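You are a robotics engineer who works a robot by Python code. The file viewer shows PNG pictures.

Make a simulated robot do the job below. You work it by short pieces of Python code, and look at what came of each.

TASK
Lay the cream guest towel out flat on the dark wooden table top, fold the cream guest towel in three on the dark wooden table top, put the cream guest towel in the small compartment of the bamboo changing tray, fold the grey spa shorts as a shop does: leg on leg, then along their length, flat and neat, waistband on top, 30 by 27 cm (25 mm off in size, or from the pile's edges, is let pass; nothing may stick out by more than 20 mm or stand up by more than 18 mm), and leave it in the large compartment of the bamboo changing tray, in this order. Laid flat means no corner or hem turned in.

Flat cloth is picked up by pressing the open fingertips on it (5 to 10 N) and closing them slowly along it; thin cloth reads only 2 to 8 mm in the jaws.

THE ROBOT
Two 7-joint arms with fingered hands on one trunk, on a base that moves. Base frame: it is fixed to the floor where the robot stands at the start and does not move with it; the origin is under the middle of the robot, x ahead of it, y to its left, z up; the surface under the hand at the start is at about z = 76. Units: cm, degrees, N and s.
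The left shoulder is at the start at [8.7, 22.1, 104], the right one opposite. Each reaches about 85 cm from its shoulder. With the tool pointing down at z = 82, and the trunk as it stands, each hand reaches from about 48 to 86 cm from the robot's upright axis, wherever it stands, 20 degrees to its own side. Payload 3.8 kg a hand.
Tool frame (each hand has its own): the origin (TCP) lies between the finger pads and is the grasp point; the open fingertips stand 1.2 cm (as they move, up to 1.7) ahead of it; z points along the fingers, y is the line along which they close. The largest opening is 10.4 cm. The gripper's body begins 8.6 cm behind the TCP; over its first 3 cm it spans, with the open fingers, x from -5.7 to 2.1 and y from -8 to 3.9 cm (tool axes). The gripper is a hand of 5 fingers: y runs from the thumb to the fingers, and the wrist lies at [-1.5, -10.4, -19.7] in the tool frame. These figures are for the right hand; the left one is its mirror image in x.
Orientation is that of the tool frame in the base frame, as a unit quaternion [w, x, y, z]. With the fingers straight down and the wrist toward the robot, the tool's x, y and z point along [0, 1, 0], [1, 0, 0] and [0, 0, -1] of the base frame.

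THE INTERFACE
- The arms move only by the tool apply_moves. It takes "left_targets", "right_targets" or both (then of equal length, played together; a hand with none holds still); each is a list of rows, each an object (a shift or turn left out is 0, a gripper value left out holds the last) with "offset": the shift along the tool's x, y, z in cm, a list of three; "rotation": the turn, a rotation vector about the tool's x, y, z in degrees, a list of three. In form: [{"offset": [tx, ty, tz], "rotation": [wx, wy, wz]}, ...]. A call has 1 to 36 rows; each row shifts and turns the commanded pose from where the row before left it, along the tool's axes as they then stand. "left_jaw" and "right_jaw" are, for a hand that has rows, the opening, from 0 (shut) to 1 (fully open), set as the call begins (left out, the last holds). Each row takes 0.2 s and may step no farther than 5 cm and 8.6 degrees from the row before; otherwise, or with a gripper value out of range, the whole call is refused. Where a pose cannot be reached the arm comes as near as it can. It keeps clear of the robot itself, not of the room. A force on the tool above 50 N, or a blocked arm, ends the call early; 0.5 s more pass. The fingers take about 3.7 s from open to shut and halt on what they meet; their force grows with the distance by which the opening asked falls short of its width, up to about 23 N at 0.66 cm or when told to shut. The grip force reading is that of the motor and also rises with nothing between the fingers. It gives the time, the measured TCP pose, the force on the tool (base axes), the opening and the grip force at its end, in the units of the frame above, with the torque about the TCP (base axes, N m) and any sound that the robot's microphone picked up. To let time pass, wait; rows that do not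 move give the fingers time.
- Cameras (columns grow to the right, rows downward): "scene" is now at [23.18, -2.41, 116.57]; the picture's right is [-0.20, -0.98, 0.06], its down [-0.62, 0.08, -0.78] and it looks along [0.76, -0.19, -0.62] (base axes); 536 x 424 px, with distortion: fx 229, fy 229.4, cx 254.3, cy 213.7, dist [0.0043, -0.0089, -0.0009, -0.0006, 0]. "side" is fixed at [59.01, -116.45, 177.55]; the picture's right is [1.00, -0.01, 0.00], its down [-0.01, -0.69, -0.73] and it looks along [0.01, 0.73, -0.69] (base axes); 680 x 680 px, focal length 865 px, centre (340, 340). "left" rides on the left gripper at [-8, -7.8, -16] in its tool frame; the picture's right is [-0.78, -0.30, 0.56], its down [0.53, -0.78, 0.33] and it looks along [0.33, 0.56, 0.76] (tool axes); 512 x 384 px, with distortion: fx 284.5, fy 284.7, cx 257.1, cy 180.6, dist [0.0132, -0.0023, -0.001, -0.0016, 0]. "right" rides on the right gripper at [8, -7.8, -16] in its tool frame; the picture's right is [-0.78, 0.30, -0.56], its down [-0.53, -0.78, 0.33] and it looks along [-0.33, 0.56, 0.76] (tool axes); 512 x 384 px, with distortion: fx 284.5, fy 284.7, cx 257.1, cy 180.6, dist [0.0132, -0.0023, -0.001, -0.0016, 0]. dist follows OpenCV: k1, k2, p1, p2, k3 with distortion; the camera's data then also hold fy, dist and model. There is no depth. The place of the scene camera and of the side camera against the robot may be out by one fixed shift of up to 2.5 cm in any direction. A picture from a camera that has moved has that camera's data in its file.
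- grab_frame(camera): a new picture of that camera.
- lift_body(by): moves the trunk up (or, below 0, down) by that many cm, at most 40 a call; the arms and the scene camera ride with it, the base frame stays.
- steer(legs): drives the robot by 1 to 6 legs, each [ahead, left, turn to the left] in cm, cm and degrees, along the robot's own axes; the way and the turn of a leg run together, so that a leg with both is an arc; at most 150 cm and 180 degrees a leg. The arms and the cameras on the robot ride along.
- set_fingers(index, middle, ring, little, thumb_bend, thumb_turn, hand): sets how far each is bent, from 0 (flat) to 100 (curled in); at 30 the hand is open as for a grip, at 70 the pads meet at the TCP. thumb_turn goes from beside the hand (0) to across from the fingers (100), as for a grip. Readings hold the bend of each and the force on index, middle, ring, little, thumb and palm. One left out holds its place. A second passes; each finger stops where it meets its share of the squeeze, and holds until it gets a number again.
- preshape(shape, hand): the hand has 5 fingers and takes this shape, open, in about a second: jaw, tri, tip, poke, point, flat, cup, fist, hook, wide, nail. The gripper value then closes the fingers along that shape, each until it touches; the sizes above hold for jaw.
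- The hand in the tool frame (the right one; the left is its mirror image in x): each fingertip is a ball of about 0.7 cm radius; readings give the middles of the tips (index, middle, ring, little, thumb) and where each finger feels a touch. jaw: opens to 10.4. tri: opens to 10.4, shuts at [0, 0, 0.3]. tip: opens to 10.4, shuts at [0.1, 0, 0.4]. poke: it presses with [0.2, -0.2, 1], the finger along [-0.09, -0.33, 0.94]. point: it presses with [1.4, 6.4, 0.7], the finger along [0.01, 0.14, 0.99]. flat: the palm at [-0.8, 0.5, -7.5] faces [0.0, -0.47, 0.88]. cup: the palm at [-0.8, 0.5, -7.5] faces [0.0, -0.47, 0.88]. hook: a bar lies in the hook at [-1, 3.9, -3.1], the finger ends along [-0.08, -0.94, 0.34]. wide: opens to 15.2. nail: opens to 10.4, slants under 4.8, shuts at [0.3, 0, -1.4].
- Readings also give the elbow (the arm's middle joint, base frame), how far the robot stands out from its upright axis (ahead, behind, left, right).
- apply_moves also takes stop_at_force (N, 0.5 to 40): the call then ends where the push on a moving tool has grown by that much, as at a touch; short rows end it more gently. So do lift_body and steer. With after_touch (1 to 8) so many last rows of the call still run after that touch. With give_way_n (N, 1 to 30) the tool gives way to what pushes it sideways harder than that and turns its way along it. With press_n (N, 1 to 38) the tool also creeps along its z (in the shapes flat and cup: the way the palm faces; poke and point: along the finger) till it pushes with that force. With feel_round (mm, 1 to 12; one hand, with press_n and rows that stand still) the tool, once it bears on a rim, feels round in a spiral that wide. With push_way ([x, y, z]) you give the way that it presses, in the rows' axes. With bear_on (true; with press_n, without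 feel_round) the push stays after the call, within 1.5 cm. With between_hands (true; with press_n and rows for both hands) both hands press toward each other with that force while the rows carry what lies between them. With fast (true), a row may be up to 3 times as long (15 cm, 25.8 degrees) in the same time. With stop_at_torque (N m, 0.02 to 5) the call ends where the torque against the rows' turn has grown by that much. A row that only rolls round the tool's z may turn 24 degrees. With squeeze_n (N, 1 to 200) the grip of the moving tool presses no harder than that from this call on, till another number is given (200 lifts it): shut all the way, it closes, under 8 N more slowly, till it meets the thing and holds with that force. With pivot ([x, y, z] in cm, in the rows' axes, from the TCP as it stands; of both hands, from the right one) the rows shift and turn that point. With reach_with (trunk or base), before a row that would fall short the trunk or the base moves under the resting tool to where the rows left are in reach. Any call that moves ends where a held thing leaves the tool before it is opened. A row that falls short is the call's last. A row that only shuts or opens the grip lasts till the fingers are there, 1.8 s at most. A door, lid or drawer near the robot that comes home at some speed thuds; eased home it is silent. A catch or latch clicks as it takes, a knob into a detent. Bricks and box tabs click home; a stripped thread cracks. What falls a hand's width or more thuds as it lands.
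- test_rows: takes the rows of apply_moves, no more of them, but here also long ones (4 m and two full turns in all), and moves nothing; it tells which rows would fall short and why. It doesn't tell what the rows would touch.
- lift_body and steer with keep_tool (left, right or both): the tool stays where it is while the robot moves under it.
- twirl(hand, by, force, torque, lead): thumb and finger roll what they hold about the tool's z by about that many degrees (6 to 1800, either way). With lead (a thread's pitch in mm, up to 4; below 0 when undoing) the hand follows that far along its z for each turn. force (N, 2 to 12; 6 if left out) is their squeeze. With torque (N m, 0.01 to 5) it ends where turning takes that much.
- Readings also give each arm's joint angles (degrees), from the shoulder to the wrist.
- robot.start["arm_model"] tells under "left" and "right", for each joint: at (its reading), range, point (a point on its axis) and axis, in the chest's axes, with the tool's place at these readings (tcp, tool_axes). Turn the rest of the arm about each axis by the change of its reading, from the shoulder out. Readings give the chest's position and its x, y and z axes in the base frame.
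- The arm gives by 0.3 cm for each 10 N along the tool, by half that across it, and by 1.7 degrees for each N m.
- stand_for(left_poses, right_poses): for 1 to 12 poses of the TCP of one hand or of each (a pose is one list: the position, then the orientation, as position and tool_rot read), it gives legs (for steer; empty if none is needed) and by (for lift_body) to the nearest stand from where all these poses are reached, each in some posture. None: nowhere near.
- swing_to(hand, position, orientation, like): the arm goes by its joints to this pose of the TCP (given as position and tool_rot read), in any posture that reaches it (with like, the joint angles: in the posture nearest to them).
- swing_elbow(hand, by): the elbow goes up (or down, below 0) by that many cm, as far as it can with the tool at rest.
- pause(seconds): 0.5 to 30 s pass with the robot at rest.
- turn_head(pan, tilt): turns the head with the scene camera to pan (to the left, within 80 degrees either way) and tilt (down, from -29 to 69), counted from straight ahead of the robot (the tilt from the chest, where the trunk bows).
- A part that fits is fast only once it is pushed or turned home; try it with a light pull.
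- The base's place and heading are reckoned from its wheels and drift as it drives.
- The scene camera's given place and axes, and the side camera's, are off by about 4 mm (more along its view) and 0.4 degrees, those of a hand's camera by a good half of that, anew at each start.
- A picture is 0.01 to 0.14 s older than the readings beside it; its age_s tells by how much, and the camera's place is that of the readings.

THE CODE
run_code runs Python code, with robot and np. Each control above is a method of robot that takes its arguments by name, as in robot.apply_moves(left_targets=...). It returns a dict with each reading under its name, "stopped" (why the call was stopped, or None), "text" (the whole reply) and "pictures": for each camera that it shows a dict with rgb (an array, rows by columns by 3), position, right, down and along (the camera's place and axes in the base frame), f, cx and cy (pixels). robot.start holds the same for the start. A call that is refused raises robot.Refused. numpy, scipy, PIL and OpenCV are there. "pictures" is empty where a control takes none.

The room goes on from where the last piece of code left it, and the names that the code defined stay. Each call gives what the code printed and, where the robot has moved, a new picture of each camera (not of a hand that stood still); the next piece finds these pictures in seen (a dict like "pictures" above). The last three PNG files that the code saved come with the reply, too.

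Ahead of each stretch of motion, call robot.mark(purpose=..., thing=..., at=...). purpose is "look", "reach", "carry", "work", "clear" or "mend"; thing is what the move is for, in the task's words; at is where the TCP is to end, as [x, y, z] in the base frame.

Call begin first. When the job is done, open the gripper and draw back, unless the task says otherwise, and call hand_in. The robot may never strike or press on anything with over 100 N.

Request:
begin()

```text
The code runs in /workdir/runs/start0.
t: 0.0
left_position: [46.41, 20.31, 100.99]
left_tool_rot: [-0.003, 0.706, 0.708, 0.002]
left_ft_force: [0.0, 0.0, 0.0]
left_wrist_torque: [0.0, 0.0, 0.0]
left_opening: 10.38
left_grip_force: 0.1
left_shape: jaw
left_bend: [30.0, 30.0, 30.0, 30.0, 30.0, 97.0]
left_finger forces: [0.0, 0.0, 0.0, 0.0, 0.0, 0.1]
left_fingertips: [[-0.61, 5.8, 0.3], [1.15, 5.95, 0.41], [2.69, 6.05, 0.0], [4.22, 5.71, -1.83], [0.02, -5.91, 0.17]]
left_joint angles: [108.5, 66.7, -59.1, 129.4, 79.2, -97.6, 58.3]
left_elbow: [22.5, 47.91, 106.12]
right_position: [53.52, -25.17, 99.88]
right_tool_rot: [0.003, 0.708, 0.706, 0.001]
right_ft_force: [0.0, 0.0, 0.0]
right_wrist_torque: [0.0, 0.0, 0.0]
right_opening: 10.38
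right_grip_force: 0.0
right_shape: jaw
right_bend: [30.0, 30.0, 30.0, 30.0, 30.0, 97.0]
right_finger forces: [0.0, 0.1, 0.1, 0.1, 0.0, 0.1]
right_fingertips: [[0.6, 5.84, 0.27], [-1.18, 5.94, 0.37], [-2.8, 5.88, -0.03], [-4.29, 5.68, -1.98], [0.06, -5.99, 0.17]]
right_joint angles: [89.5, 62.1, -43.1, 116.4, 68.5, -97.0, 43.1]
right_elbow: [24.21, -47.01, 101.71]
trunk travel left (down, up): [-13.1, 32.5]
robot x, y, heading: [0.12, -0.18, 0.0]
stands out: [61.0, 32.0, 55.0, 55.0]
chest position: [4.95, 0.01, 105.03]
chest axes: [[0.9622, 0.0, -0.2725], [0.0, 1.0, 0.0], [0.2725, 0.0, 0.9622]]
head pan, tilt: [-11.9, 22.9]
at 0 s; pictures: scene, right, left, side
```

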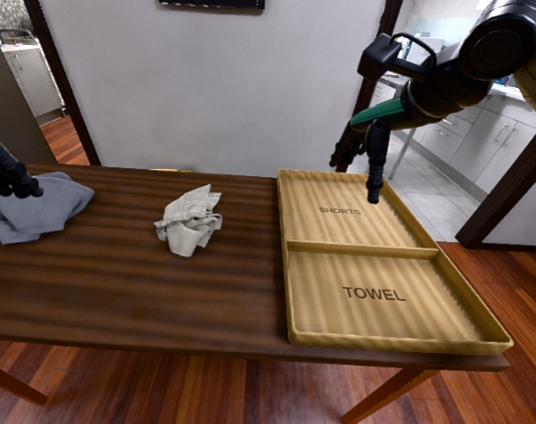

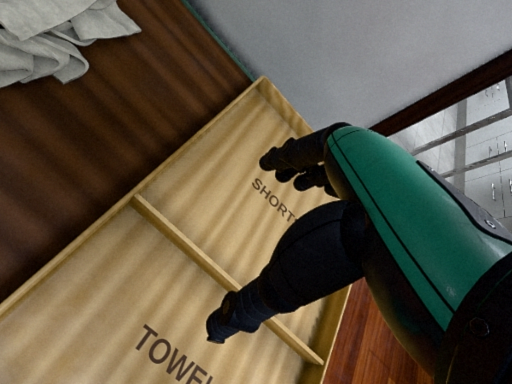

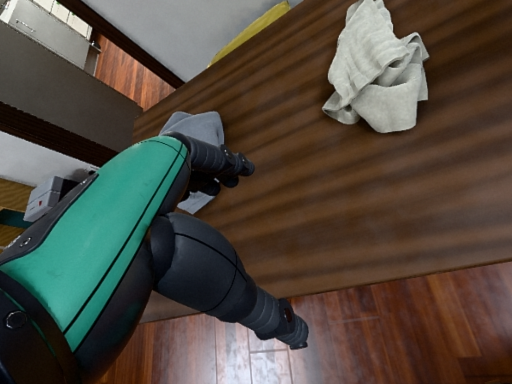

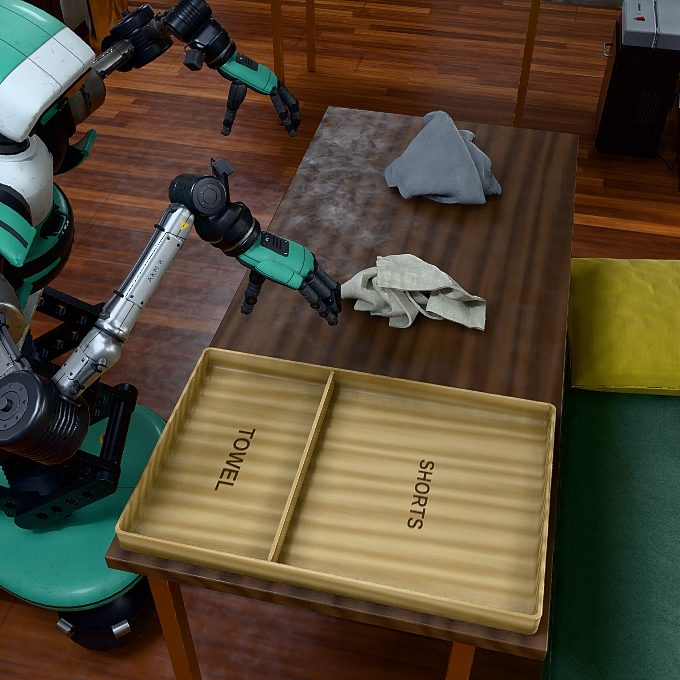

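```python
import numpy as np, cv2, json
from PIL import Image
from scipy.spatial.transform import Rotation as Rot
st=robot.start
print(st.keys())
for k,v in st['pictures'].items():
    print(k,{kk:(vv if kk!='rgb' else vv.shape) for kk,vv in v.items()})
print(json.dumps(st['arm_model'])[:3000])
def camR(p): return np.array([p['right'],p['down'],p['along']],float)
def K_of(p):
    fx=p.get('f',p.get('fx')); fy=p.get('fy',fx)
    return np.array([[fx,0,p['cx']],[0,fy,p['cy']],[0,0,1]],float), np.array(p.get('dist',[0,0,0,0,0]),float)
def proj(p,X):
    X=np.atleast_2d(np.array(X,float)); K,d=K_of(p)
    c=(X-np.array(p['position']))@camR(p).T
    x=c[:,0]/c[:,2]; y=c[:,1]/c[:,2]; r2=x*x+y*y
    k1,k2,p1,p2,k3=d
    rad=1+k1*r2+k2*r2**2+k3*r2**3
    xd=x*rad+2*p1*x*y+p2*(r2+2*x*x); yd=y*rad+p1*(r2+2*y*y)+2*p2*x*y
    uv=np.stack([K[0,0]*xd+K[0,2],K[1,1]*yd+K[1,2]],1)
    uv[(c[:,2]<=0)|(r2>4)]=-1e4
    return uv
def ray(p,uv):
    K,d=K_of(p)
    n=cv2.undistortPoints(np.array(uv,float).reshape(-1,1,2),K,d).reshape(-1,2)
    r=np.c_[n,np.ones(len(n))]@camR(p)
    return r/np.linalg.norm(r,axis=1,keepdims=True)
def onz(p,uv,z=76.0):
    r=ray(p,uv); o=np.array(p['position'],float)
    return o+r*((z-o[2])/r[:,2:3])
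def tri(obs):
    A=np.zeros((3,3)); b=np.zeros(3)
    for p,uv in obs:
        r=ray(p,uv)[0]; M=np.eye(3)-np.outer(r,r); A+=M; b+=M@np.array(p['position'],float)
    X=np.linalg.solve(A,b)
    return X,[np.round(proj(p,X)[0]-np.array(uv),1) for p,uv in obs]
def top(p,xr=(25,105),yr=(-65,85),z=76.0,s=8,grid=10,name=None):
    # picture: up = +x, right = -y
    H=int((xr[1]-xr[0])*s); W=int((yr[1]-yr[0])*s)
    xs=xr[1]-(np.arange(H)+.5)/s; ys=yr[1]-(np.arange(W)+.5)/s
    YY,XX=np.meshgrid(ys,xs)
    uv=proj(p,np.c_[XX.ravel(),YY.ravel(),np.full(XX.size,z)]).astype(np.float32)
    im=cv2.remap(np.ascontiguousarray(p['rgb']),uv[:,0].reshape(H,W),uv[:,1].reshape(H,W),cv2.INTER_CUBIC)
    if grid:
        ov=im.copy()
        for x in np.arange(np.ceil(xr[0]/grid)*grid,xr[1],grid):
            r=int((xr[1]-x)*s); cv2.line(ov,(0,r),(W,r),(0,255,255),1)
        for y in np.arange(np.ceil(yr[0]/grid)*grid,yr[1],grid):
            c=int((yr[1]-y)*s); cv2.line(ov,(c,0),(c,H),(0,255,255),1)
        im=cv2.addWeighted(im,.72,ov,.28,0)
        for x in np.arange(np.ceil(xr[0]/grid)*grid,xr[1],grid):
            r=int((xr[1]-x)*s); cv2.putText(im,str(int(x)),(2,r-2),0,.42,(255,255,0),1,cv2.LINE_AA)
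        for y in np.arange(np.ceil(yr[0]/grid)*grid,yr[1],grid):
            c=int((yr[1]-y)*s); cv2.putText(im,str(int(y)),(c+2,H-4),0,.42,(255,255,0),1,cv2.LINE_AA)
    if name: Image.fromarray(im).save(name)
    return im
def crop(p,box,k=4,name=None,gamma=1.0):
    x0,y0,x1,y1=box
    im=cv2.resize(np.ascontiguousarray(p['rgb'][y0:y1,x0:x1]),None,fx=k,fy=k,interpolation=cv2.INTER_CUBIC)
    if gamma!=1: im=(255*(im/255.)**gamma).astype(np.uint8)
    step=10 if k>=5 else 20
    for u in range((x0//step+1)*step,x1,step):
        c=int((u-x0+.5)*k); cv2.line(im,(c,0),(c,6),(255,255,0),1); cv2.putText(im,str(u),(c-12,18),0,.35,(255,255,0),1,cv2.LINE_AA)
    for v in range((y0//step+1)*step,y1,step):
        c=int((v-y0+.5)*k); cv2.line(im,(0,c),(6,c),(255,255,0),1); cv2.putText(im,str(v),(8,c+4),0,.35,(255,255,0),1,cv2.LINE_AA)
    if name: Image.fromarray(im).save(name)
    return im
P=st['pictures']
top(P['side'],name='a.png'); top(P['scene'],name='b.png')
crop(P['side'],(320,90,540,350),4,'c.png')
```

```text
dict_keys(['stopped', 'text', 't', 'left_position', 'left_tool_rot', 'left_ft_force', 'left_wrist_torque', 'left_opening', 'left_grip_force', 'left_shape', 'left_bend', 'left_finger forces', 'left_fingertips', 'left_joint angles', 'left_elbow', 'right_position', 'right_tool_rot', 'right_ft_force', 'right_wrist_torque', 'right_opening', 'right_grip_force', 'right_shape', 'right_bend', 'right_finger forces', 'right_fingertips', 'right_joint angles', 'right_elbow', 'trunk travel left (down, up)', 'robot x, y, heading', 'stands out', 'chest position', 'chest axes', 'head pan, tilt', 'pictures', 'arm_model'])
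scene {'position': array([ 23.18,  -2.41, 116.57]), 'right': array([-0.1986, -0.9785,  0.0562]), 'down': array([-0.6174,  0.0803, -0.7825]), 'along': array([ 0.7612, -0.1901, -0.6201]), 'f': 229.0, 'cx': 254.3, 'cy': 213.7, 'fy': 229.4, 'dist': array([ 0.0043, -0.0089, -0.0009, -0.0006,  0.    ]), 'model': 'radial', 'age_s': 0.027, 'rgb': (424, 536, 3)}
right {'position': array([ 45.61, -17.04, 115.79]), 'right': array([ 0.2927, -0.7748,  0.5604]), 'down': array([-0.7755, -0.5352, -0.335 ]), 'along': array([ 0.5596, -0.3364, -0.7575]), 'f': 284.5, 'cx': 257.1, 'cy': 180.6, 'fy': 284.7, 'dist': array([ 0.0132, -0.0023, -0.001 , -0.0016,  0.    ]), 'model': 'radial', 'age_s': 0.045, 'rgb': (384, 512, 3)}
left {'position': array([ 38.64,  12.24, 116.96]), 'right': array([-0.2954, -0.7736, -0.5606]), 'down': array([-0.7788,  0.5349, -0.3276]), 'along': array([ 0.5532,  0.3398, -0.7605]), 'f': 284.5, 'cx': 257.1, 'cy': 180.6, 'fy': 284.7, 'dist': array([ 0.0132, -0.0023, -0.001 , -0.0016,  0.    ]), 'model': 'radial', 'age_s': 0.051, 'rgb': (384, 512, 3)}
side {'position': array([  59.01, -116.45,  177.55]), 'right': array([ 1.    , -0.0097,  0.    ]), 'down': array([-0.0067, -0.687 , -0.7266]), 'along': array([ 0.0071,  0.7266, -0.687 ]), 'f': 864.6, 'cx': 340.0, 'cy': 340.0, 'age_s': 0.027, 'rgb': (680, 680, 3)}
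{"left": {"at": [108.48, 66.75, -59.09, 129.43, 79.19, -97.58, 58.27], "range": [[-66.0, 170.0], [-23.0, 147.0], [-147.0, 147.0], [2.0, 144.0], [-164.0, 164.0], [-115.0, 115.0], [-172.0, 172.0]], "point": [[3.96, 15.21, 0.02], [3.96, 22.11, 0.02], [7.24, 30.16, 1.12], [16.62, 47.94, 5.86], [20.82, 40.53, 12.67], [25.59, 21.68, 23.6], [29.96, 21.71, 20.26]], "axis": [[0.0, -1.0, 0.0], [-0.3173, 0.0, 0.9483], [-0.3744, -0.9188, -0.1253], [0.7198, -0.2028, -0.6639], [-0.2137, 0.8452, -0.4899], [-0.5137, -0.5238, -0.6795], [-0.7955, -0.006, 0.606]], "slides": [false, false, false, false, false, false, false], "tcp": [40.98, 20.32, 7.43], "tool_axes": [[-0.0033, 1.0, 0.0056], [0.9627, 0.0016, 0.2706], [0.2706, 0.0062, -0.9627]]}, "right": {"at": [89.49, 62.09, -43.13, 116.37, 68.53, -96.97, 43.12], "range": [[-66.0, 170.0], [-23.0, 147.0], [-147.0, 147.0], [2.0, 144.0], [-164.0, 164.0], [-115.0, 115.0], [-172.0, 172.0]], "point": [[3.96, -15.21, 0.02], [3.96, -22.11, 0.02], [8.06, -29.85, -0.02], [19.44, -46.97, 2.05], [25.04, -41.76, 9.82], [32.6, -26.61, 24.34], [37.0, -26.63, 21.04]], "axis": [[0.0, -1.0, 0.0], [-0.0085, 0.0, -1.0], [0.468, -0.8837, -0.004], [-0.639, -0.3416, 0.6892], [0.339, 0.6792, 0.651], [0.4087, -0.7296, 0.5484], [0.8, -0.0029, -0.6]], "slides": [false, false, false, false, false, false, false], "tcp": [48.11, -25.18, 8.29], "tool_axes": [[0.002, 1.0, -0.0022], [0.9606, -0.0013, 0.2778], [0.2778, -0.0026, -0.9606]]}}
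at 0 s; pictures: a.png, b.png, c.png
```

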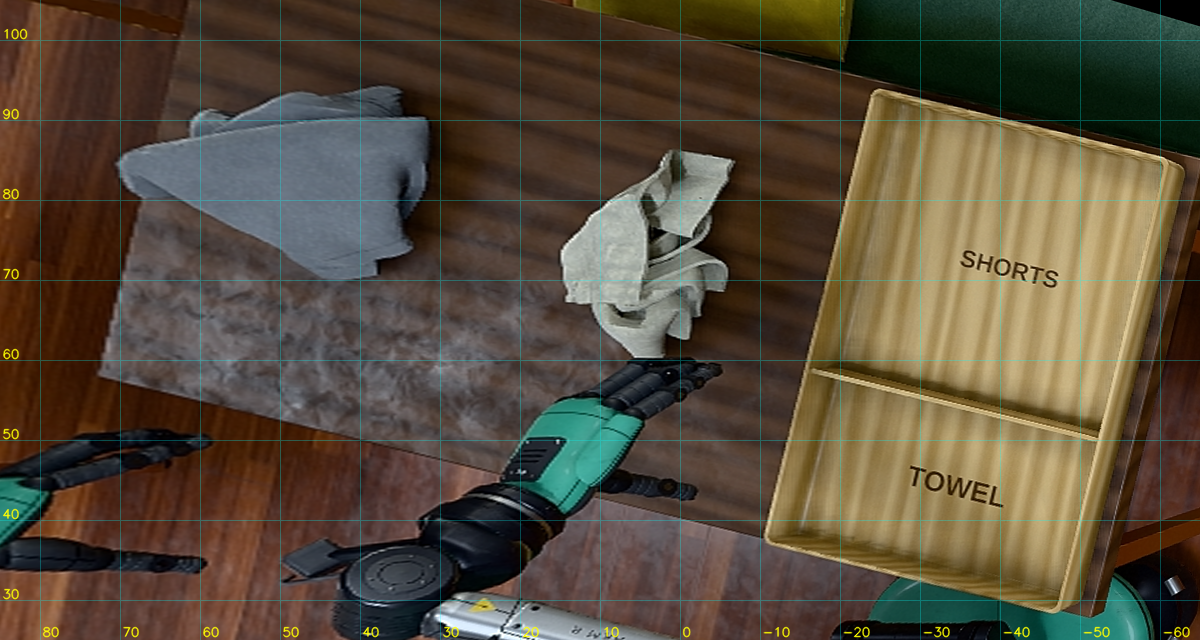

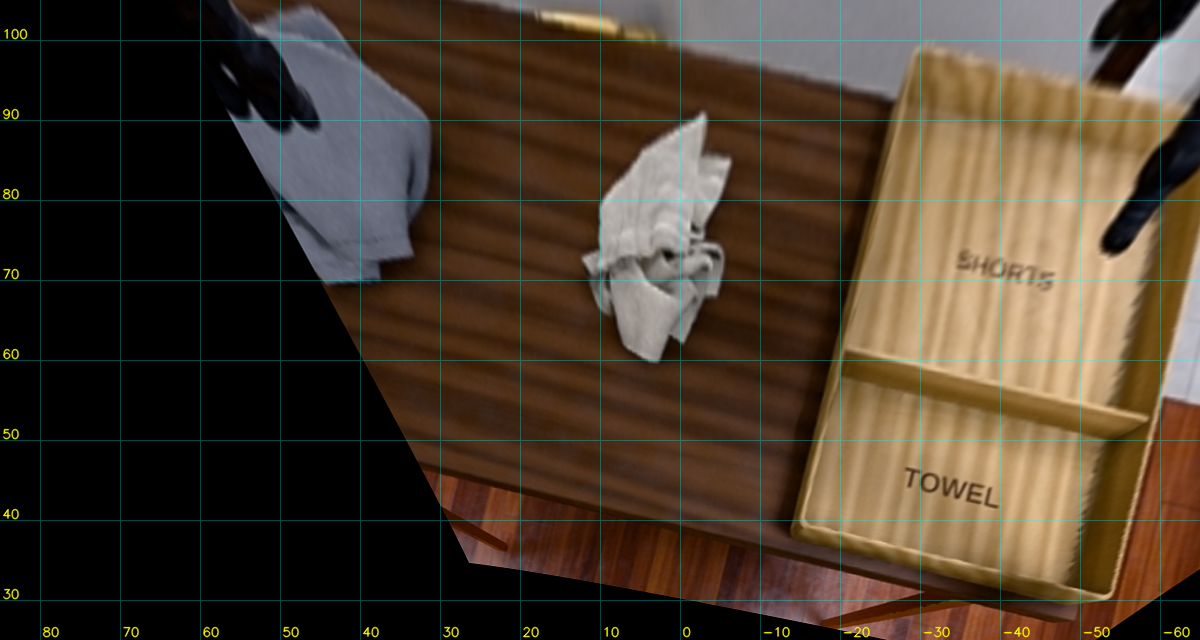

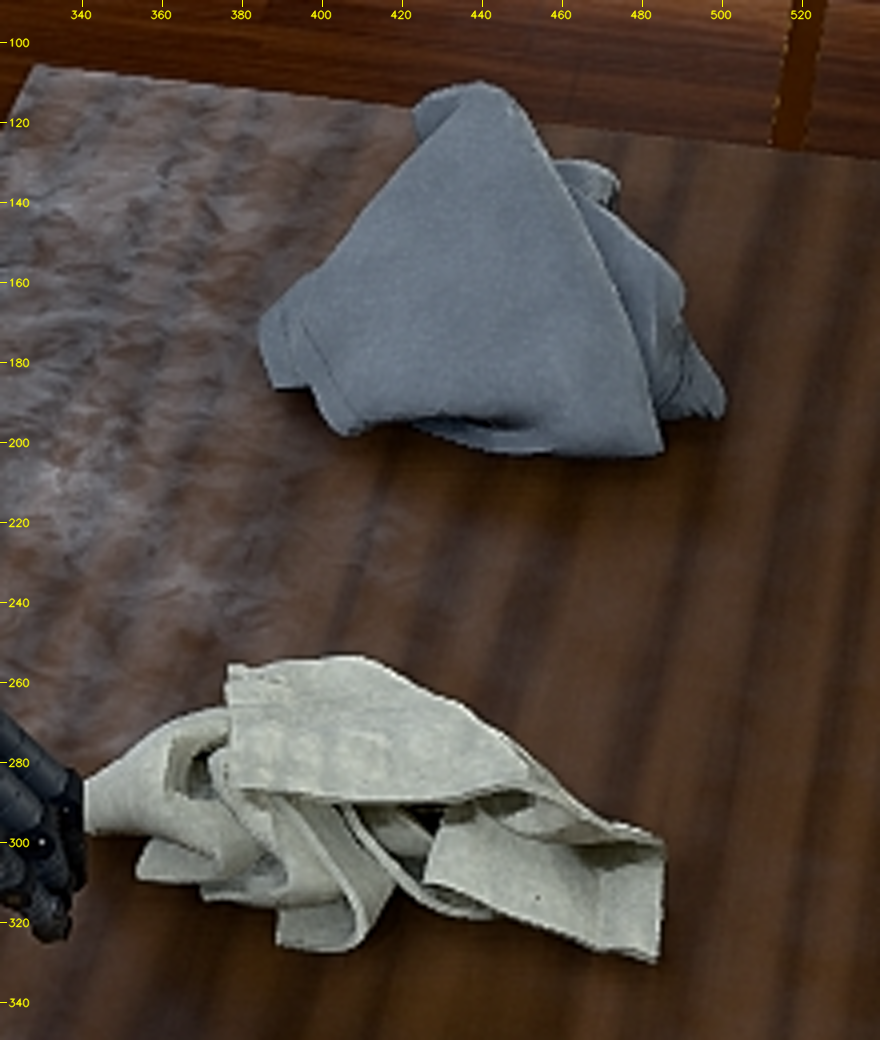

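```python
crop(P['left'],(300,0,450,150),6,'a.png'); crop(P['right'],(0,0,160,100),6,'b.png')
crop(P['scene'],(140,170,240,270),8,'c.png')
```

```text
at 0 s; pictures: a.png, b.png, c.png
```

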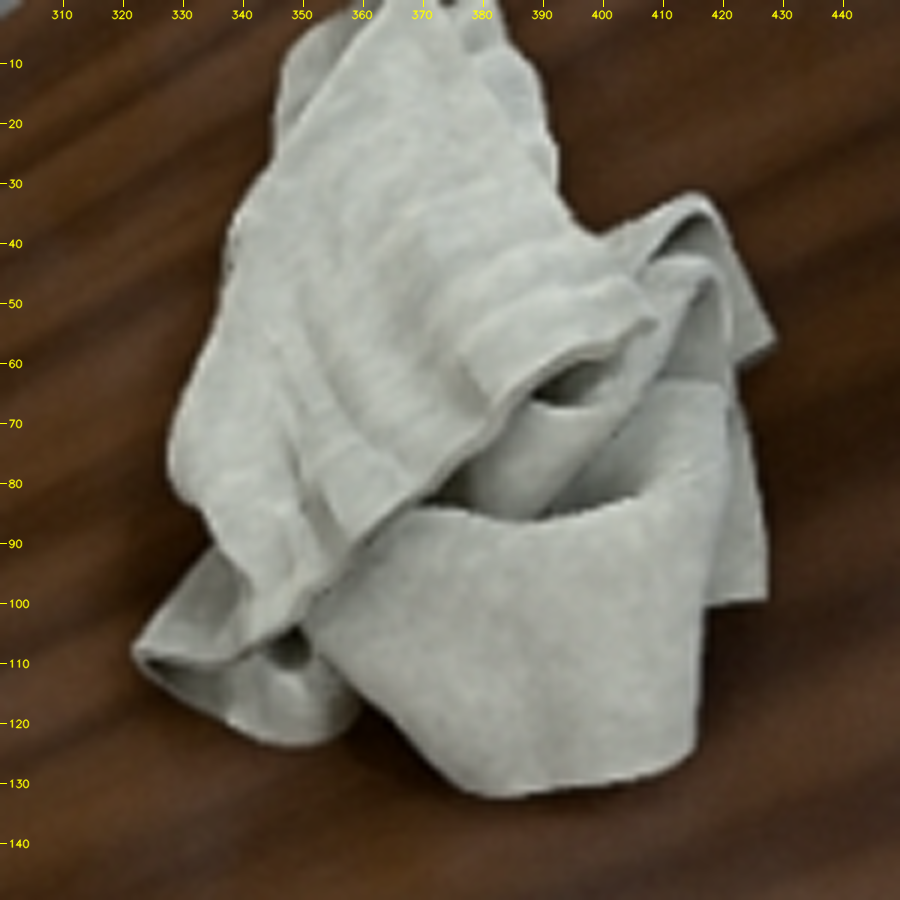

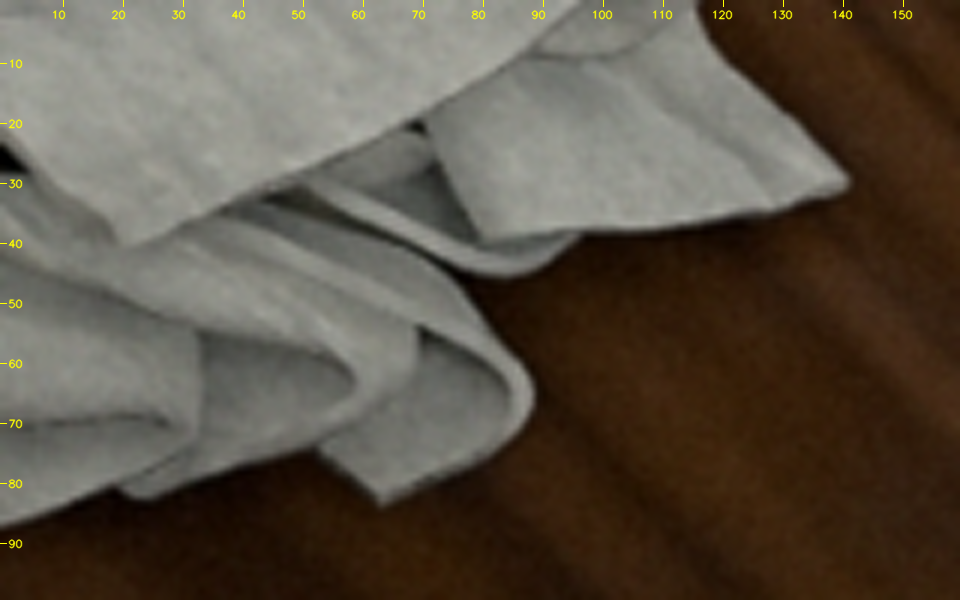

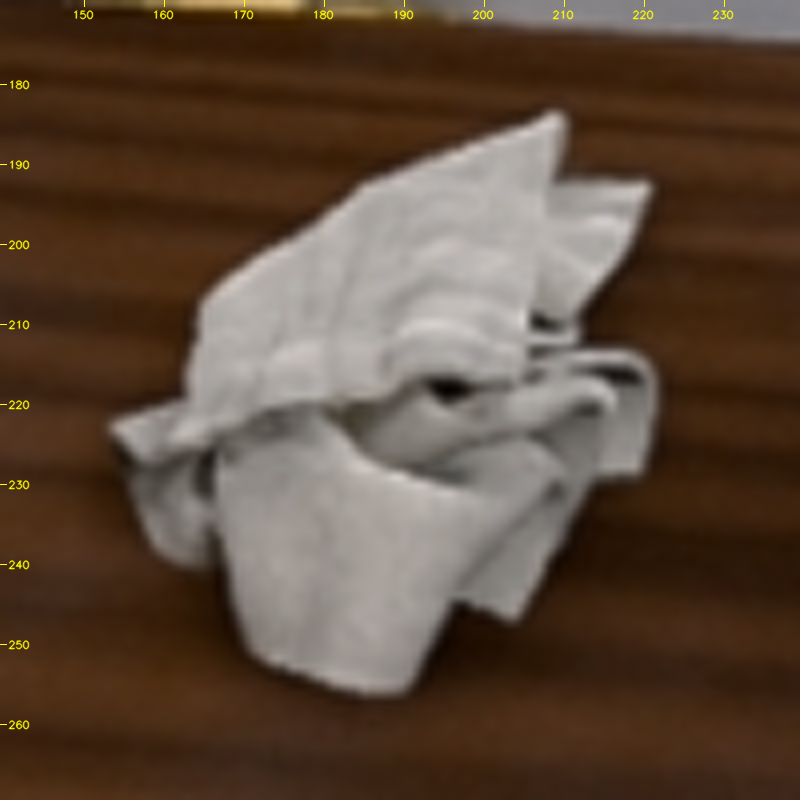

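```python
def qR(q): return Rot.from_quat([q[1],q[2],q[3],q[0]]).as_matrix()
def Rq(R):
    q=Rot.from_matrix(R).as_quat(); return [float(q[3]),float(q[0]),float(q[1]),float(q[2])]
L,R_,S,D=P['left'],P['right'],P['scene'],P['side']
print('A hand',tri([(L,(408.5,53)),(R_,(21,40))]))
print('A fix',tri([(S,(205,217)),(D,(378,286))]))
print('B fix',tri([(S,(221,192.5)),(D,(484,329.5))]), onz(R_,(141,30),76.5))
print('C hand',tri([(L,(428.5,56.5)),(R_,(63.5,83.5))]))
print('C fix',tri([(S,(219.5,229)),(D,(389,325))]))
print('E hand',onz(L,(427,99.5),76.3))
print('E fix',tri([(S,(204,247)),(D,(354,309))]))
# overlay fingertips
def tips(r,h):
    R=qR(r[h+'_tool_rot']); return np.array(r[h+'_position'])+np.array(r[h+'_fingertips'])@R.T
def mark_pts(p,X,box,k,name=None,gamma=.6):
    im=crop(p,box,k,gamma=gamma)
    for u,v in proj(p,X):
        cv2.circle(im,(int((u-box[0]+.5)*k),int((v-box[1]+.5)*k)),3,(255,0,0),-1)
    if name: Image.fromarray(im).save(name)
    return im
T=np.r_[tips(st,'left'),tips(st,'right')]
print(T)
mark_pts(D,T,(200,60,360,340),4,'a.png'); mark_pts(S,T,(310,110,410,220),8,'b.png'); mark_pts(R_,T,(180,110,360,360),4,'c.png')
```

```text
A hand (array([67.33876675,  0.4958933 , 82.34079421]), [array([-1.9, -2. ]), array([-1.3,  3.1])])
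A fix (array([66.70656695, -1.21140018, 81.37530519]), [array([-0.1, -0.1]), array([-0. ,  0.1])])
B fix (array([85.07960121, -6.47553274, 75.89680347]), [array([0.1, 0.1]), array([ 0.2, -0.3])]) [[86.82856603 -4.52179314 76.5       ]]
C hand (array([69.45255778, -2.97331543, 76.19024788]), [array([-1.4, -1.4]), array([-0.9,  2. ])])
C fix (array([68.68252215, -4.58679999, 75.29939718]), [array([-0.1, -0.1]), array([-0. ,  0.1])])
E hand [[62.91401437  1.17985641 76.3       ]]
E fix (array([62.64121548, -0.39800734, 75.41512376]), [array([-0., -0.]), array([ 0., -0.])])
[[ 52.21126619  19.71857482 100.67754711]
 [ 52.35613885  21.47972654 100.5797896 ]
 [ 52.45237369  23.01706654 101.0005325 ]
 [ 52.11066163  24.53312051 102.84178567]
 [ 40.49973093  20.31445349 100.82844592]
 [ 59.36311174 -24.58724432  99.6413769 ]
 [ 59.45862556 -26.36779584  99.54696612]
 [ 59.39176965 -27.9864789   99.95118814]
 [ 59.17652219 -29.47037101 101.90421982]
 [ 47.53125116 -25.09358604  99.67592092]]
at 0 s; pictures: a.png, b.png, c.png
```

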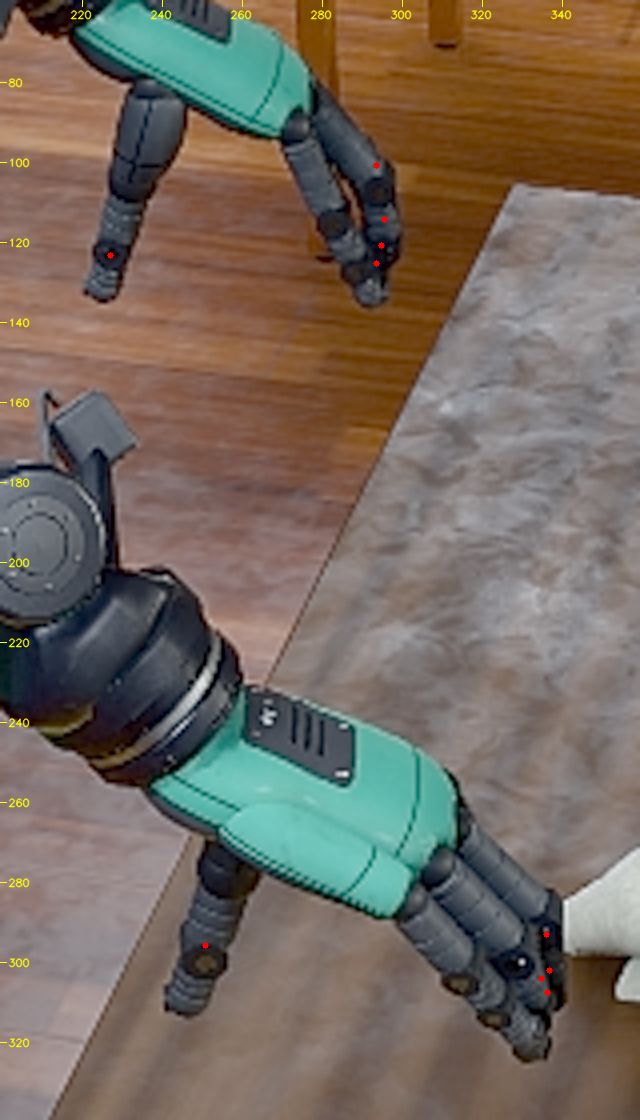

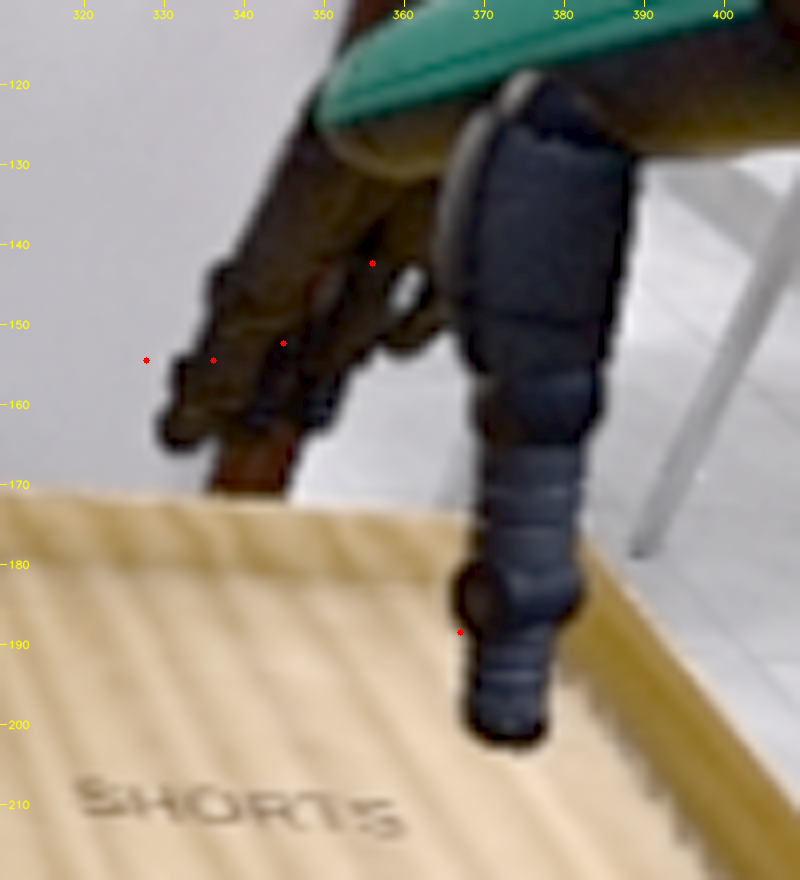

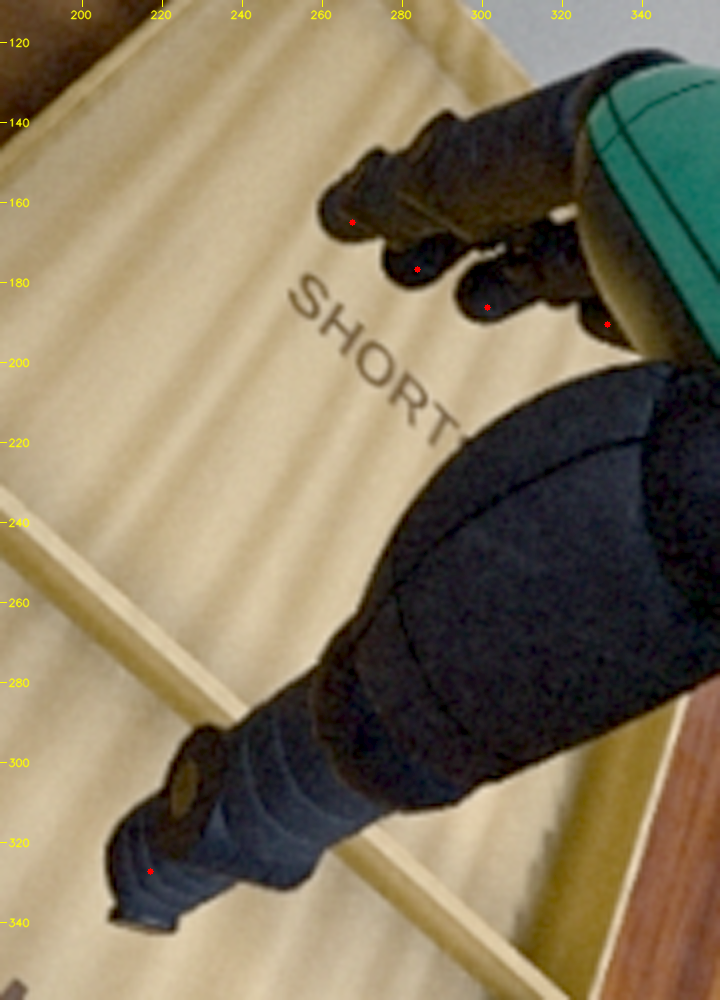

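```python
from scipy.optimize import least_squares
CAL={'scene':np.zeros(6),'side':np.zeros(6),'left':np.zeros(6),'right':np.zeros(6)}
def adj(p,c):
    q=dict(p); Rm=Rot.from_rotvec(np.radians(c[3:])).as_matrix()@camR(p)
    q['position']=np.array(p['position'],float)+c[:3]; q['right'],q['down'],q['along']=Rm
    return q
TR,TL=tips(st,'right'),tips(st,'left')
known=[('side',(245.5,308),TR[4]),('side',(225,130),TL[4]),('side',(292.5,131.5),TL[0]),('scene',(373,197.5),TR[4]),('scene',(332.5,162.5),TR[0]),
       ('right',(266.5,162),TR[0]),('right',(283,174),TR[1]),('right',(301,183),TR[2])]
pts=[dict(left=(408.5,53),right=(21,40),scene=(205,217),side=(378,286)),
     dict(right=(141,30),scene=(221,192.5),side=(484,329.5)),
     dict(left=(428.5,56.5),right=(63.5,83.5),scene=(219.5,229),side=(389,325)),
     dict(left=(427,99.5),scene=(204,247),side=(354,309))]
X0=[tri([(P[k],v) for k,v in d.items()])[0] for d in pts]
names=['scene','side','left','right']
def res(x):
    sh=x[:3]; c={n:x[3+6*i:9+6*i].copy() for i,n in enumerate(names)}; r=[sh/2.5]
    for n in names:
        s=(0.3,0.3) if n in('scene','side') else (0.3,0.35)
        r+= [c[n][:3]/s[0],c[n][3:]/s[1]]
    c['scene'][:3]+=sh; c['side'][:3]+=sh
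    cams={n:adj(P[n],c[n]) for n in names}
    for n,uv,X in known: r.append((proj(cams[n],X)[0]-uv)/2.0)
    Xs=x[27:].reshape(-1,3)
    for d,X in zip(pts,Xs):
        for n,uv in d.items(): r.append((proj(cams[n],X)[0]-uv)/0.7)
    return np.concatenate(r)
sol=least_squares(res,np.r_[np.zeros(27),np.ravel(X0)])
x=sol.x; print(np.round(x[:3],2)); print(np.round(x[3:27].reshape(4,6),2)); print(np.round(x[27:].reshape(-1,3),2)); print(sol.cost)
for i,n in enumerate(names):
    CAL[n]=x[3+6*i:9+6*i].copy()
    if n in('scene','side'): CAL[n][:3]+=x[:3]
    else: CAL[n][:3]=0
def cal(p,n): return adj(p,CAL[n])
def G(n): return cal(robot.grab_frame(camera=n)['pictures'][n],n)
D=cal(P['side'],'side'); S=cal(P['scene'],'scene')
crop(D,(90,330,350,600),4,'a.png'); crop(D,(400,370,580,670),4,'b.png'); crop(S,(260,155,530,380),4,'c.png')
```

```text
[0.39 1.37 1.3 ]
[[-0.05 -0.02  0.05  0.04 -0.02  0.08]
 [ 0.06  0.04 -0.03  0.13 -0.09  0.32]
 [ 0.12 -0.11  0.16 -0.22 -0.05  0.05]
 [-0.06 -0.16 -0.13  0.26 -0.06  0.21]]
[[67.35  0.19 82.34]
 [85.75 -5.12 76.94]
 [69.38 -3.29 76.26]
 [63.27  0.9  76.35]]
4.736183154086315
at 0 s; pictures: a.png, b.png, c.png
```

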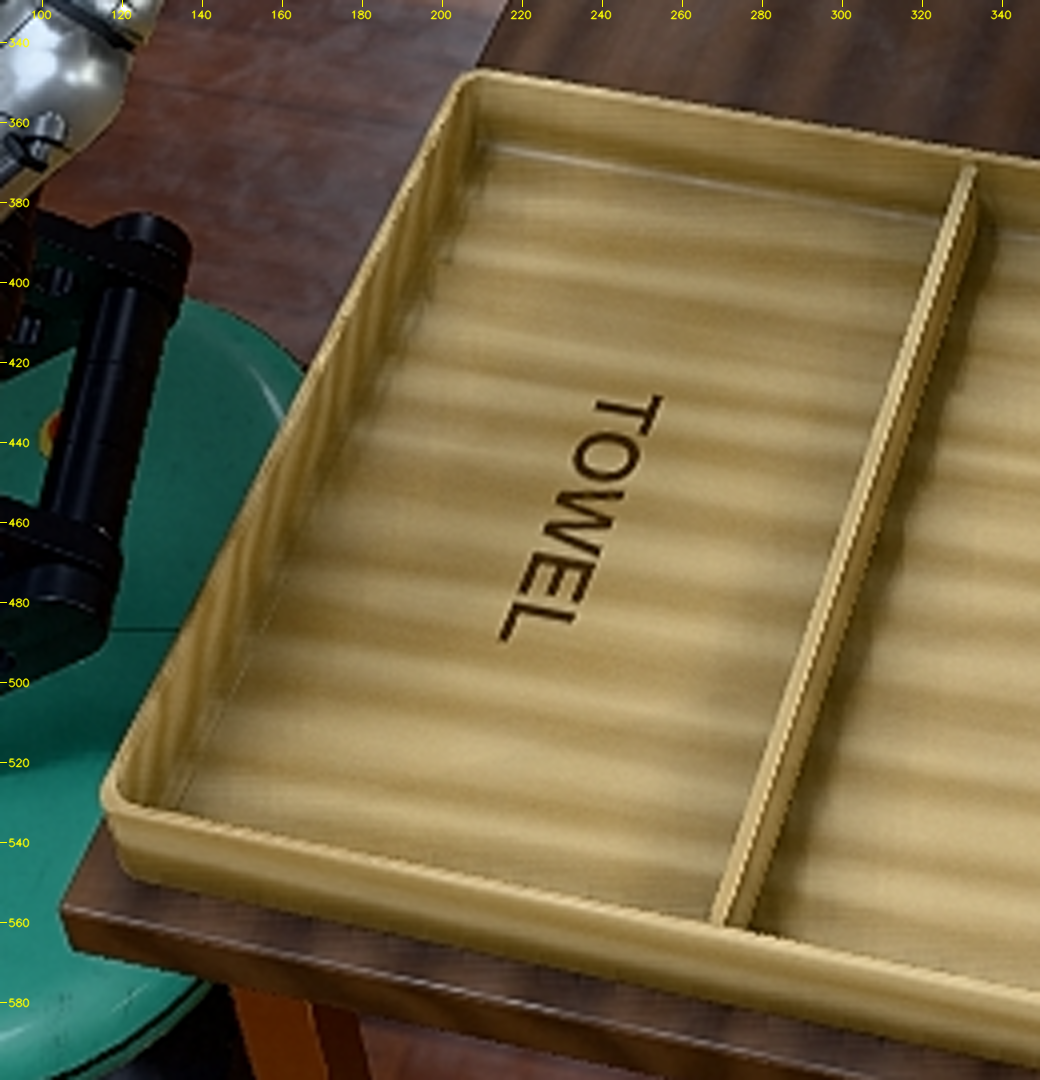

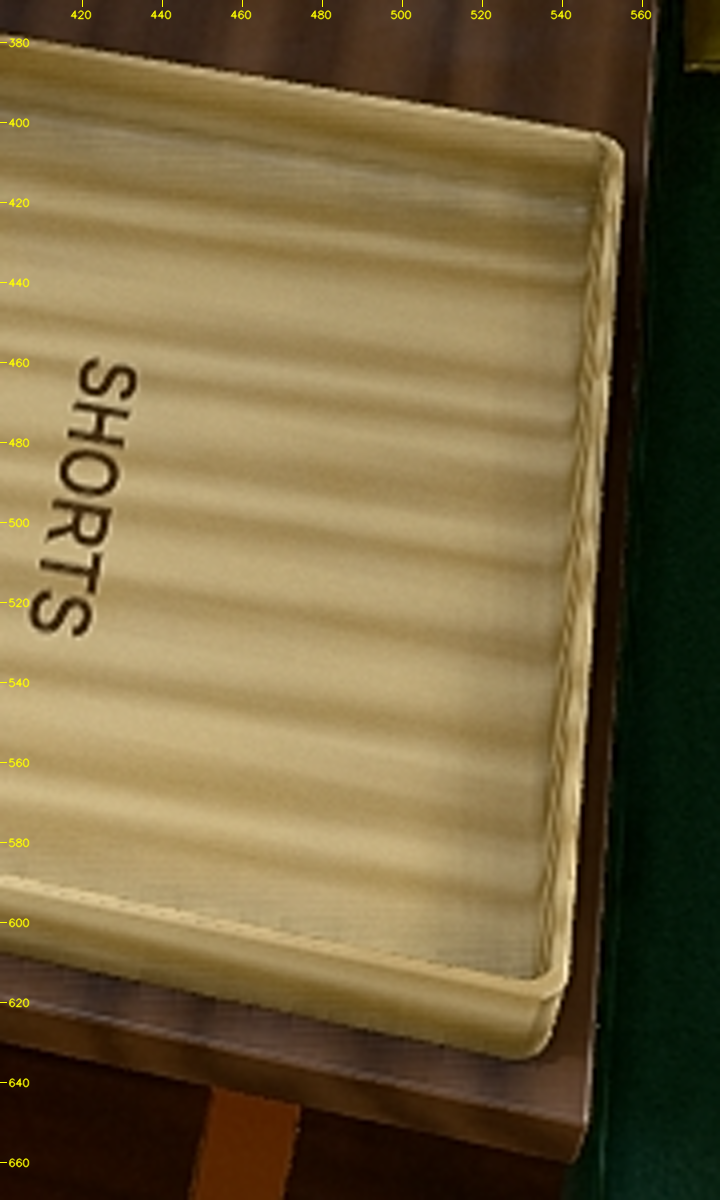

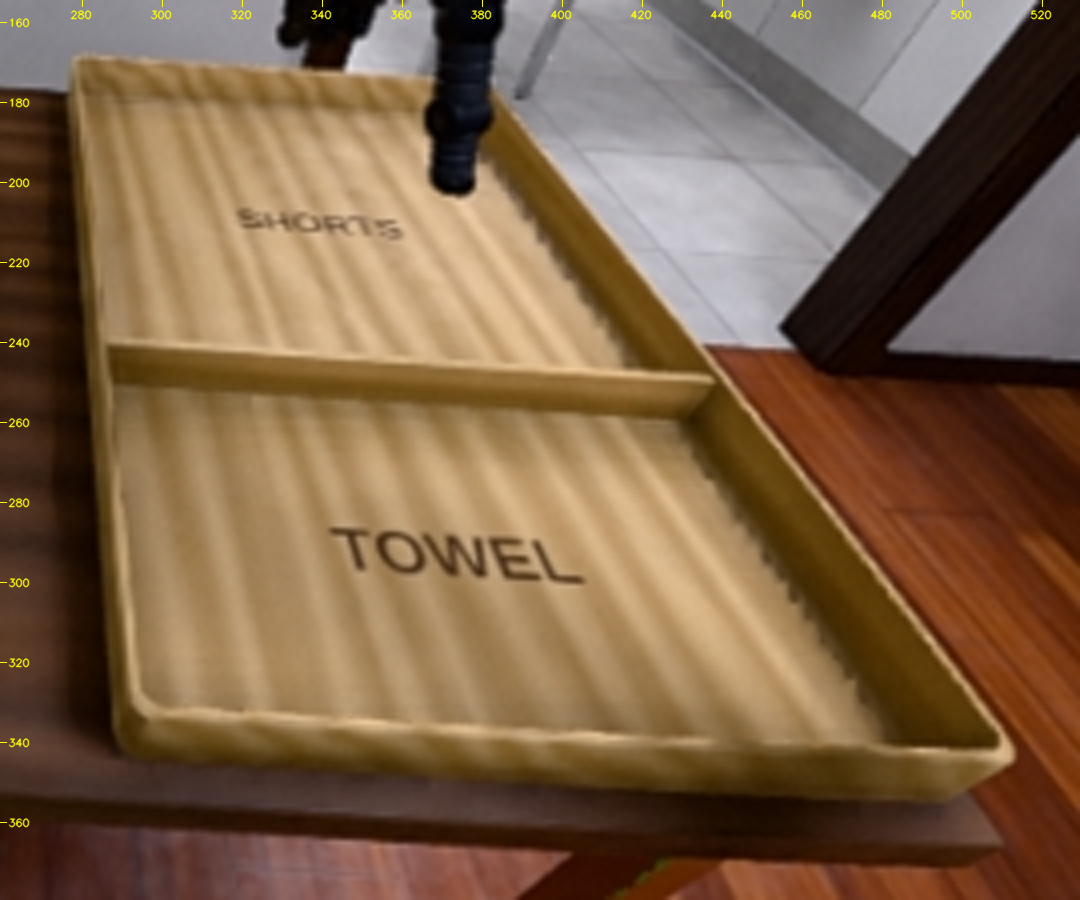

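```python
np.set_printoptions(precision=2,suppress=True,linewidth=160)
for n,a,b in [('tab NR',(510,365.5),(105,557)),('rim NL',(288,333.5),(205,345.5)),('rim NR',(514,343),(114,531)),('rim FL',(277.5,168),(556,404)),('div L',(287,240.5),(332,371)),('div R',(438,249),(269,560)),('T',(342.5,286.8),(254.5,428.5)),('L',(405,300),(215,489.5))]:
    print(n,tri([(S,a),(D,b)]))
tc=onz(D,[(105,557),(546,650),(579,134),(328,106)],76); print(tc)
e=tc[3]-tc[0]; print(np.degrees(np.arctan2(e[0],e[1])),np.linalg.norm(e), np.linalg.norm(tc[1]-tc[0]))
e=tc[2]-tc[1]; print(np.degrees(np.arctan2(e[0],e[1])),np.linalg.norm(e), np.linalg.norm(tc[2]-tc[3]))
print(robot.test_rows.__doc__)
```

```text
tab NR (array([ 28.15, -49.64,  75.86]), [array([-1.3, -1. ]), array([-1.5,  0.1])])
rim NL (array([ 38.56, -12.04,  79.89]), [array([0.7, 1. ]), array([ 1. , -0.5])])
rim NR (array([ 30.11, -48.6 ,  80.52]), [array([-0.6, -0.5]), array([-0.7,  0.1])])
rim FL (array([ 93.72, -25.88,  80.59]), [array([0. , 0.1]), array([ 0.1, -0.2])])
div L (array([ 59.26, -18.31,  80.  ]), [array([-0.4, -0.5]), array([-0.6,  0.5])])
div R (array([ 50.98, -53.11,  80.4 ]), [array([-0.7, -0.5]), array([-1.2,  0.5])])
T (array([ 47.29, -27.42,  76.68]), [array([-0.3, -0.3]), array([-0.4,  0.2])])
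L (array([ 42.28, -38.95,  76.63]), [array([-0.4, -0.4]), array([-0.7,  0.2])])
[[ 28.39 -49.7   76.  ]
 [ 86.21 -63.32  76.  ]
 [116.48  62.29  76.  ]
 [ 58.42  75.28  76.  ]]
13.509480273865064 128.54377064907027 59.40088366912387
13.54960796299467 129.211063605469 59.49806234490035
None
at 0 s; pictures: none, as the robot has not moved
```

```python
TH=np.radians(-13.5)
def Rz(a): return Rot.from_euler('z',a,degrees=True).as_matrix()
def Ry(a): return Rot.from_euler('y',a,degrees=True).as_matrix()
def Rx(a): return Rot.from_euler('x',a,degrees=True).as_matrix()
BT=Rz(-13.5)   # table axes -> base axes
R0=np.array([[0,1,0],[1,0,0],[0,0,-1]],float).T
def ori(yaw=0,pitch=0,roll=0): return Rz(yaw)@Ry(-pitch)@Rx(roll)@R0
def toT(p):
    q=dict(p); q['position']=BT.T@np.array(p['position'],float)
    for k in('right','down','along'): q[k]=BT.T@np.array(p[k],float)
    return q
def G(n): return toT(cal(robot.grab_frame(camera=n)['pictures'][n],n))
def Sn(n): return toT(cal(seen[n],n))
last=dict(st)
def pose(h,r=None):
    r=r or last
    return BT.T@np.array(r[h+'_position'],float), BT.T@qR(r[h+'_tool_rot'])
def ypr(R):
    a=Rot.from_matrix(R@R0.T).as_euler('ZYX',degrees=True); return np.array([a[0],-a[1],a[2]])
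def tipsT(h,r=None):
    r=r or last; p,R=pose(h,r); return p+np.array(r[h+'_fingertips'])@R.T
def show(r=None):
    r=r or last
    print('t',r['t'],'stopped',r['stopped'],'base',r['robot x, y, heading'],'chest',BT.T@np.array(r['chest position']))
    for h in('left','right'):
        p,R=pose(h,r); print(' ',h,p,'ypr',ypr(R),'F',BT.T@np.array(r[h+'_ft_force']),'open',r[h+'_opening'],'grip',r[h+'_grip_force'],'ff',r[h+'_finger forces'],'q',r[h+'_joint angles'])
def do(f,**k):
    r=f(**k); last.update(r); return r
def mk(purpose,thing,at): robot.mark(purpose=purpose,thing=thing,at=[float(a) for a in BT@np.array(at,float)])
AM=st['arm_model']
def fk(h,q):
    m=AM[h]; Rm=np.eye(3); t=np.zeros(3); pts=[]
    for i in range(7):
        a=np.array(m['axis'][i]); p=np.array(m['point'][i]); pts.append(Rm@p+t)
        Ri=Rot.from_rotvec(a/np.linalg.norm(a)*np.radians(q[i]-m['at'][i])).as_matrix()
        t=t+Rm@(p-Ri@p); Rm=Rm@Ri
    return Rm@np.array(m['tcp'])+t, Rm@np.array(m['tool_axes']).T, pts
def ik(h,p,R,q0=None,chest=None):
    cp,cR=chest if chest is not None else (BT.T@np.array(last['chest position']),BT.T@np.array(last['chest axes']).T)
    pc=cR.T@(np.array(p,float)-cp); Rc=cR.T@R
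    rg=np.array(AM[h]['range']); q0=np.clip(np.array(q0 if q0 is not None else last[h+'_joint angles'],float),rg[:,0]+2.1,rg[:,1]-2.1)
    def f(q):
        a,B,_=fk(h,q); return np.r_[a-pc,Rot.from_matrix(B@Rc.T).as_rotvec()*30,(q-q0)*0.002]
    s=least_squares(f,q0,bounds=(rg[:,0]+2,rg[:,1]-2),max_nfev=40)
    return s.x,np.linalg.norm(s.fun[:6])
ch=(np.array(st['chest position']),np.array(st['chest axes']).T)
for pitch in(-15,0,20,45):
  for yaw in (0,45,90):
    out=[]
    for x in(35,40,45,50,60,70,80,85,90,95):
        q,e=ik('right',[x,-14,77],ori(yaw,pitch),chest=ch); out.append('%d:%.1f'%(x,e))
    print(pitch,yaw,out)
for x in (40,45,50,85,90,95,100):
    print(x,robot.stand_for(left_poses=[[x,14,77]+Rq(ori())],right_poses=[[x,-14,77]+Rq(ori())]))
```

```text
-15 0 ['35:2.6', '40:0.0', '45:0.0', '50:0.0', '60:0.0', '70:0.0', '80:3.7', '85:7.8', '90:11.9', '95:16.1']
-15 45 ['35:1.2', '40:0.0', '45:0.0', '50:0.0', '60:0.0', '70:0.0', '80:5.5', '85:9.6', '90:13.7', '95:17.8']
-15 90 ['35:0.0', '40:0.0', '45:0.0', '50:0.0', '60:0.0', '70:0.6', '80:8.6', '85:12.6', '90:16.7', '95:20.8']
0 0 ['35:6.5', '40:2.7', '45:0.0', '50:0.0', '60:0.0', '70:0.0', '80:0.0', '85:3.6', '90:7.9', '95:12.3']
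0 45 ['35:4.1', '40:0.1', '45:0.0', '50:0.0', '60:0.0', '70:0.0', '80:2.5', '85:6.6', '90:10.8', '95:15.1']
0 90 ['35:0.0', '40:0.0', '45:0.0', '50:0.0', '60:0.0', '70:0.7', '80:8.7', '85:12.7', '90:16.8', '95:20.9']
20 0 ['35:8.7', '40:5.8', '45:2.0', '50:0.0', '60:0.0', '70:0.0', '80:0.0', '85:0.0', '90:3.6', '95:8.2']
20 45 ['35:4.9', '40:1.5', '45:0.0', '50:0.0', '60:0.0', '70:0.0', '80:0.0', '85:3.9', '90:8.2', '95:12.5']
20 90 ['35:0.0', '40:0.0', '45:0.0', '50:0.0', '60:0.0', '70:1.7', '80:9.6', '85:13.5', '90:17.5', '95:21.5']
45 0 ['35:3.3', '40:2.1', '45:0.0', '50:0.0', '60:0.0', '70:0.0', '80:0.0', '85:0.0', '90:1.3', '95:6.1']
45 45 ['35:0.7', '40:0.0', '45:0.0', '50:0.0', '60:0.0', '70:0.0', '80:0.0', '85:3.2', '90:7.3', '95:11.6']
45 90 ['35:0.0', '40:0.0', '45:0.0', '50:0.0', '60:0.0', '70:4.0', '80:11.6', '85:15.4', '90:19.3', '95:23.2']
40 {'stopped': None, 'text': 'legs: []\nby: 10.0', 'legs': [], 'by': 10.0, 'pictures': {}}
45 {'stopped': None, 'text': 'legs: []\nby: 0.0', 'legs': [], 'by': 0.0, 'pictures': {}}
50 {'stopped': None, 'text': 'legs: []\nby: 0.0', 'legs': [], 'by': 0.0, 'pictures': {}}
85 {'stopped': None, 'text': 'legs: [[15.0, 0.0, 0.0]]\nby: -10.0', 'legs': [[15.0, 0.0, 0.0]], 'by': -10.0, 'pictures': {}}
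90 {'stopped': None, 'text': 'legs: [[22.5, 0.0, 0.0]]\nby: 0.0', 'legs': [[22.5, 0.0, 0.0]], 'by': 0.0, 'pictures': {}}
95 {'stopped': None, 'text': 'legs: [[30.0, 15.0, 0.0], [0.0, 0.0, -15.0]]\nby: 0.0', 'legs': [[30.0, 15.0, 0.0], [0.0, 0.0, -15.0]], 'by': 0.0, 'pictures': {}}
100 {'stopped': None, 'text': 'legs: [[30.0, 15.0, 0.0], [0.0, 0.0, -15.0]]\nby: 0.0', 'legs': [[30.0, 15.0, 0.0], [0.0, 0.0, -15.0]], 'by': 0.0, 'pictures': {}}
at 0 s; pictures: scene, side
```

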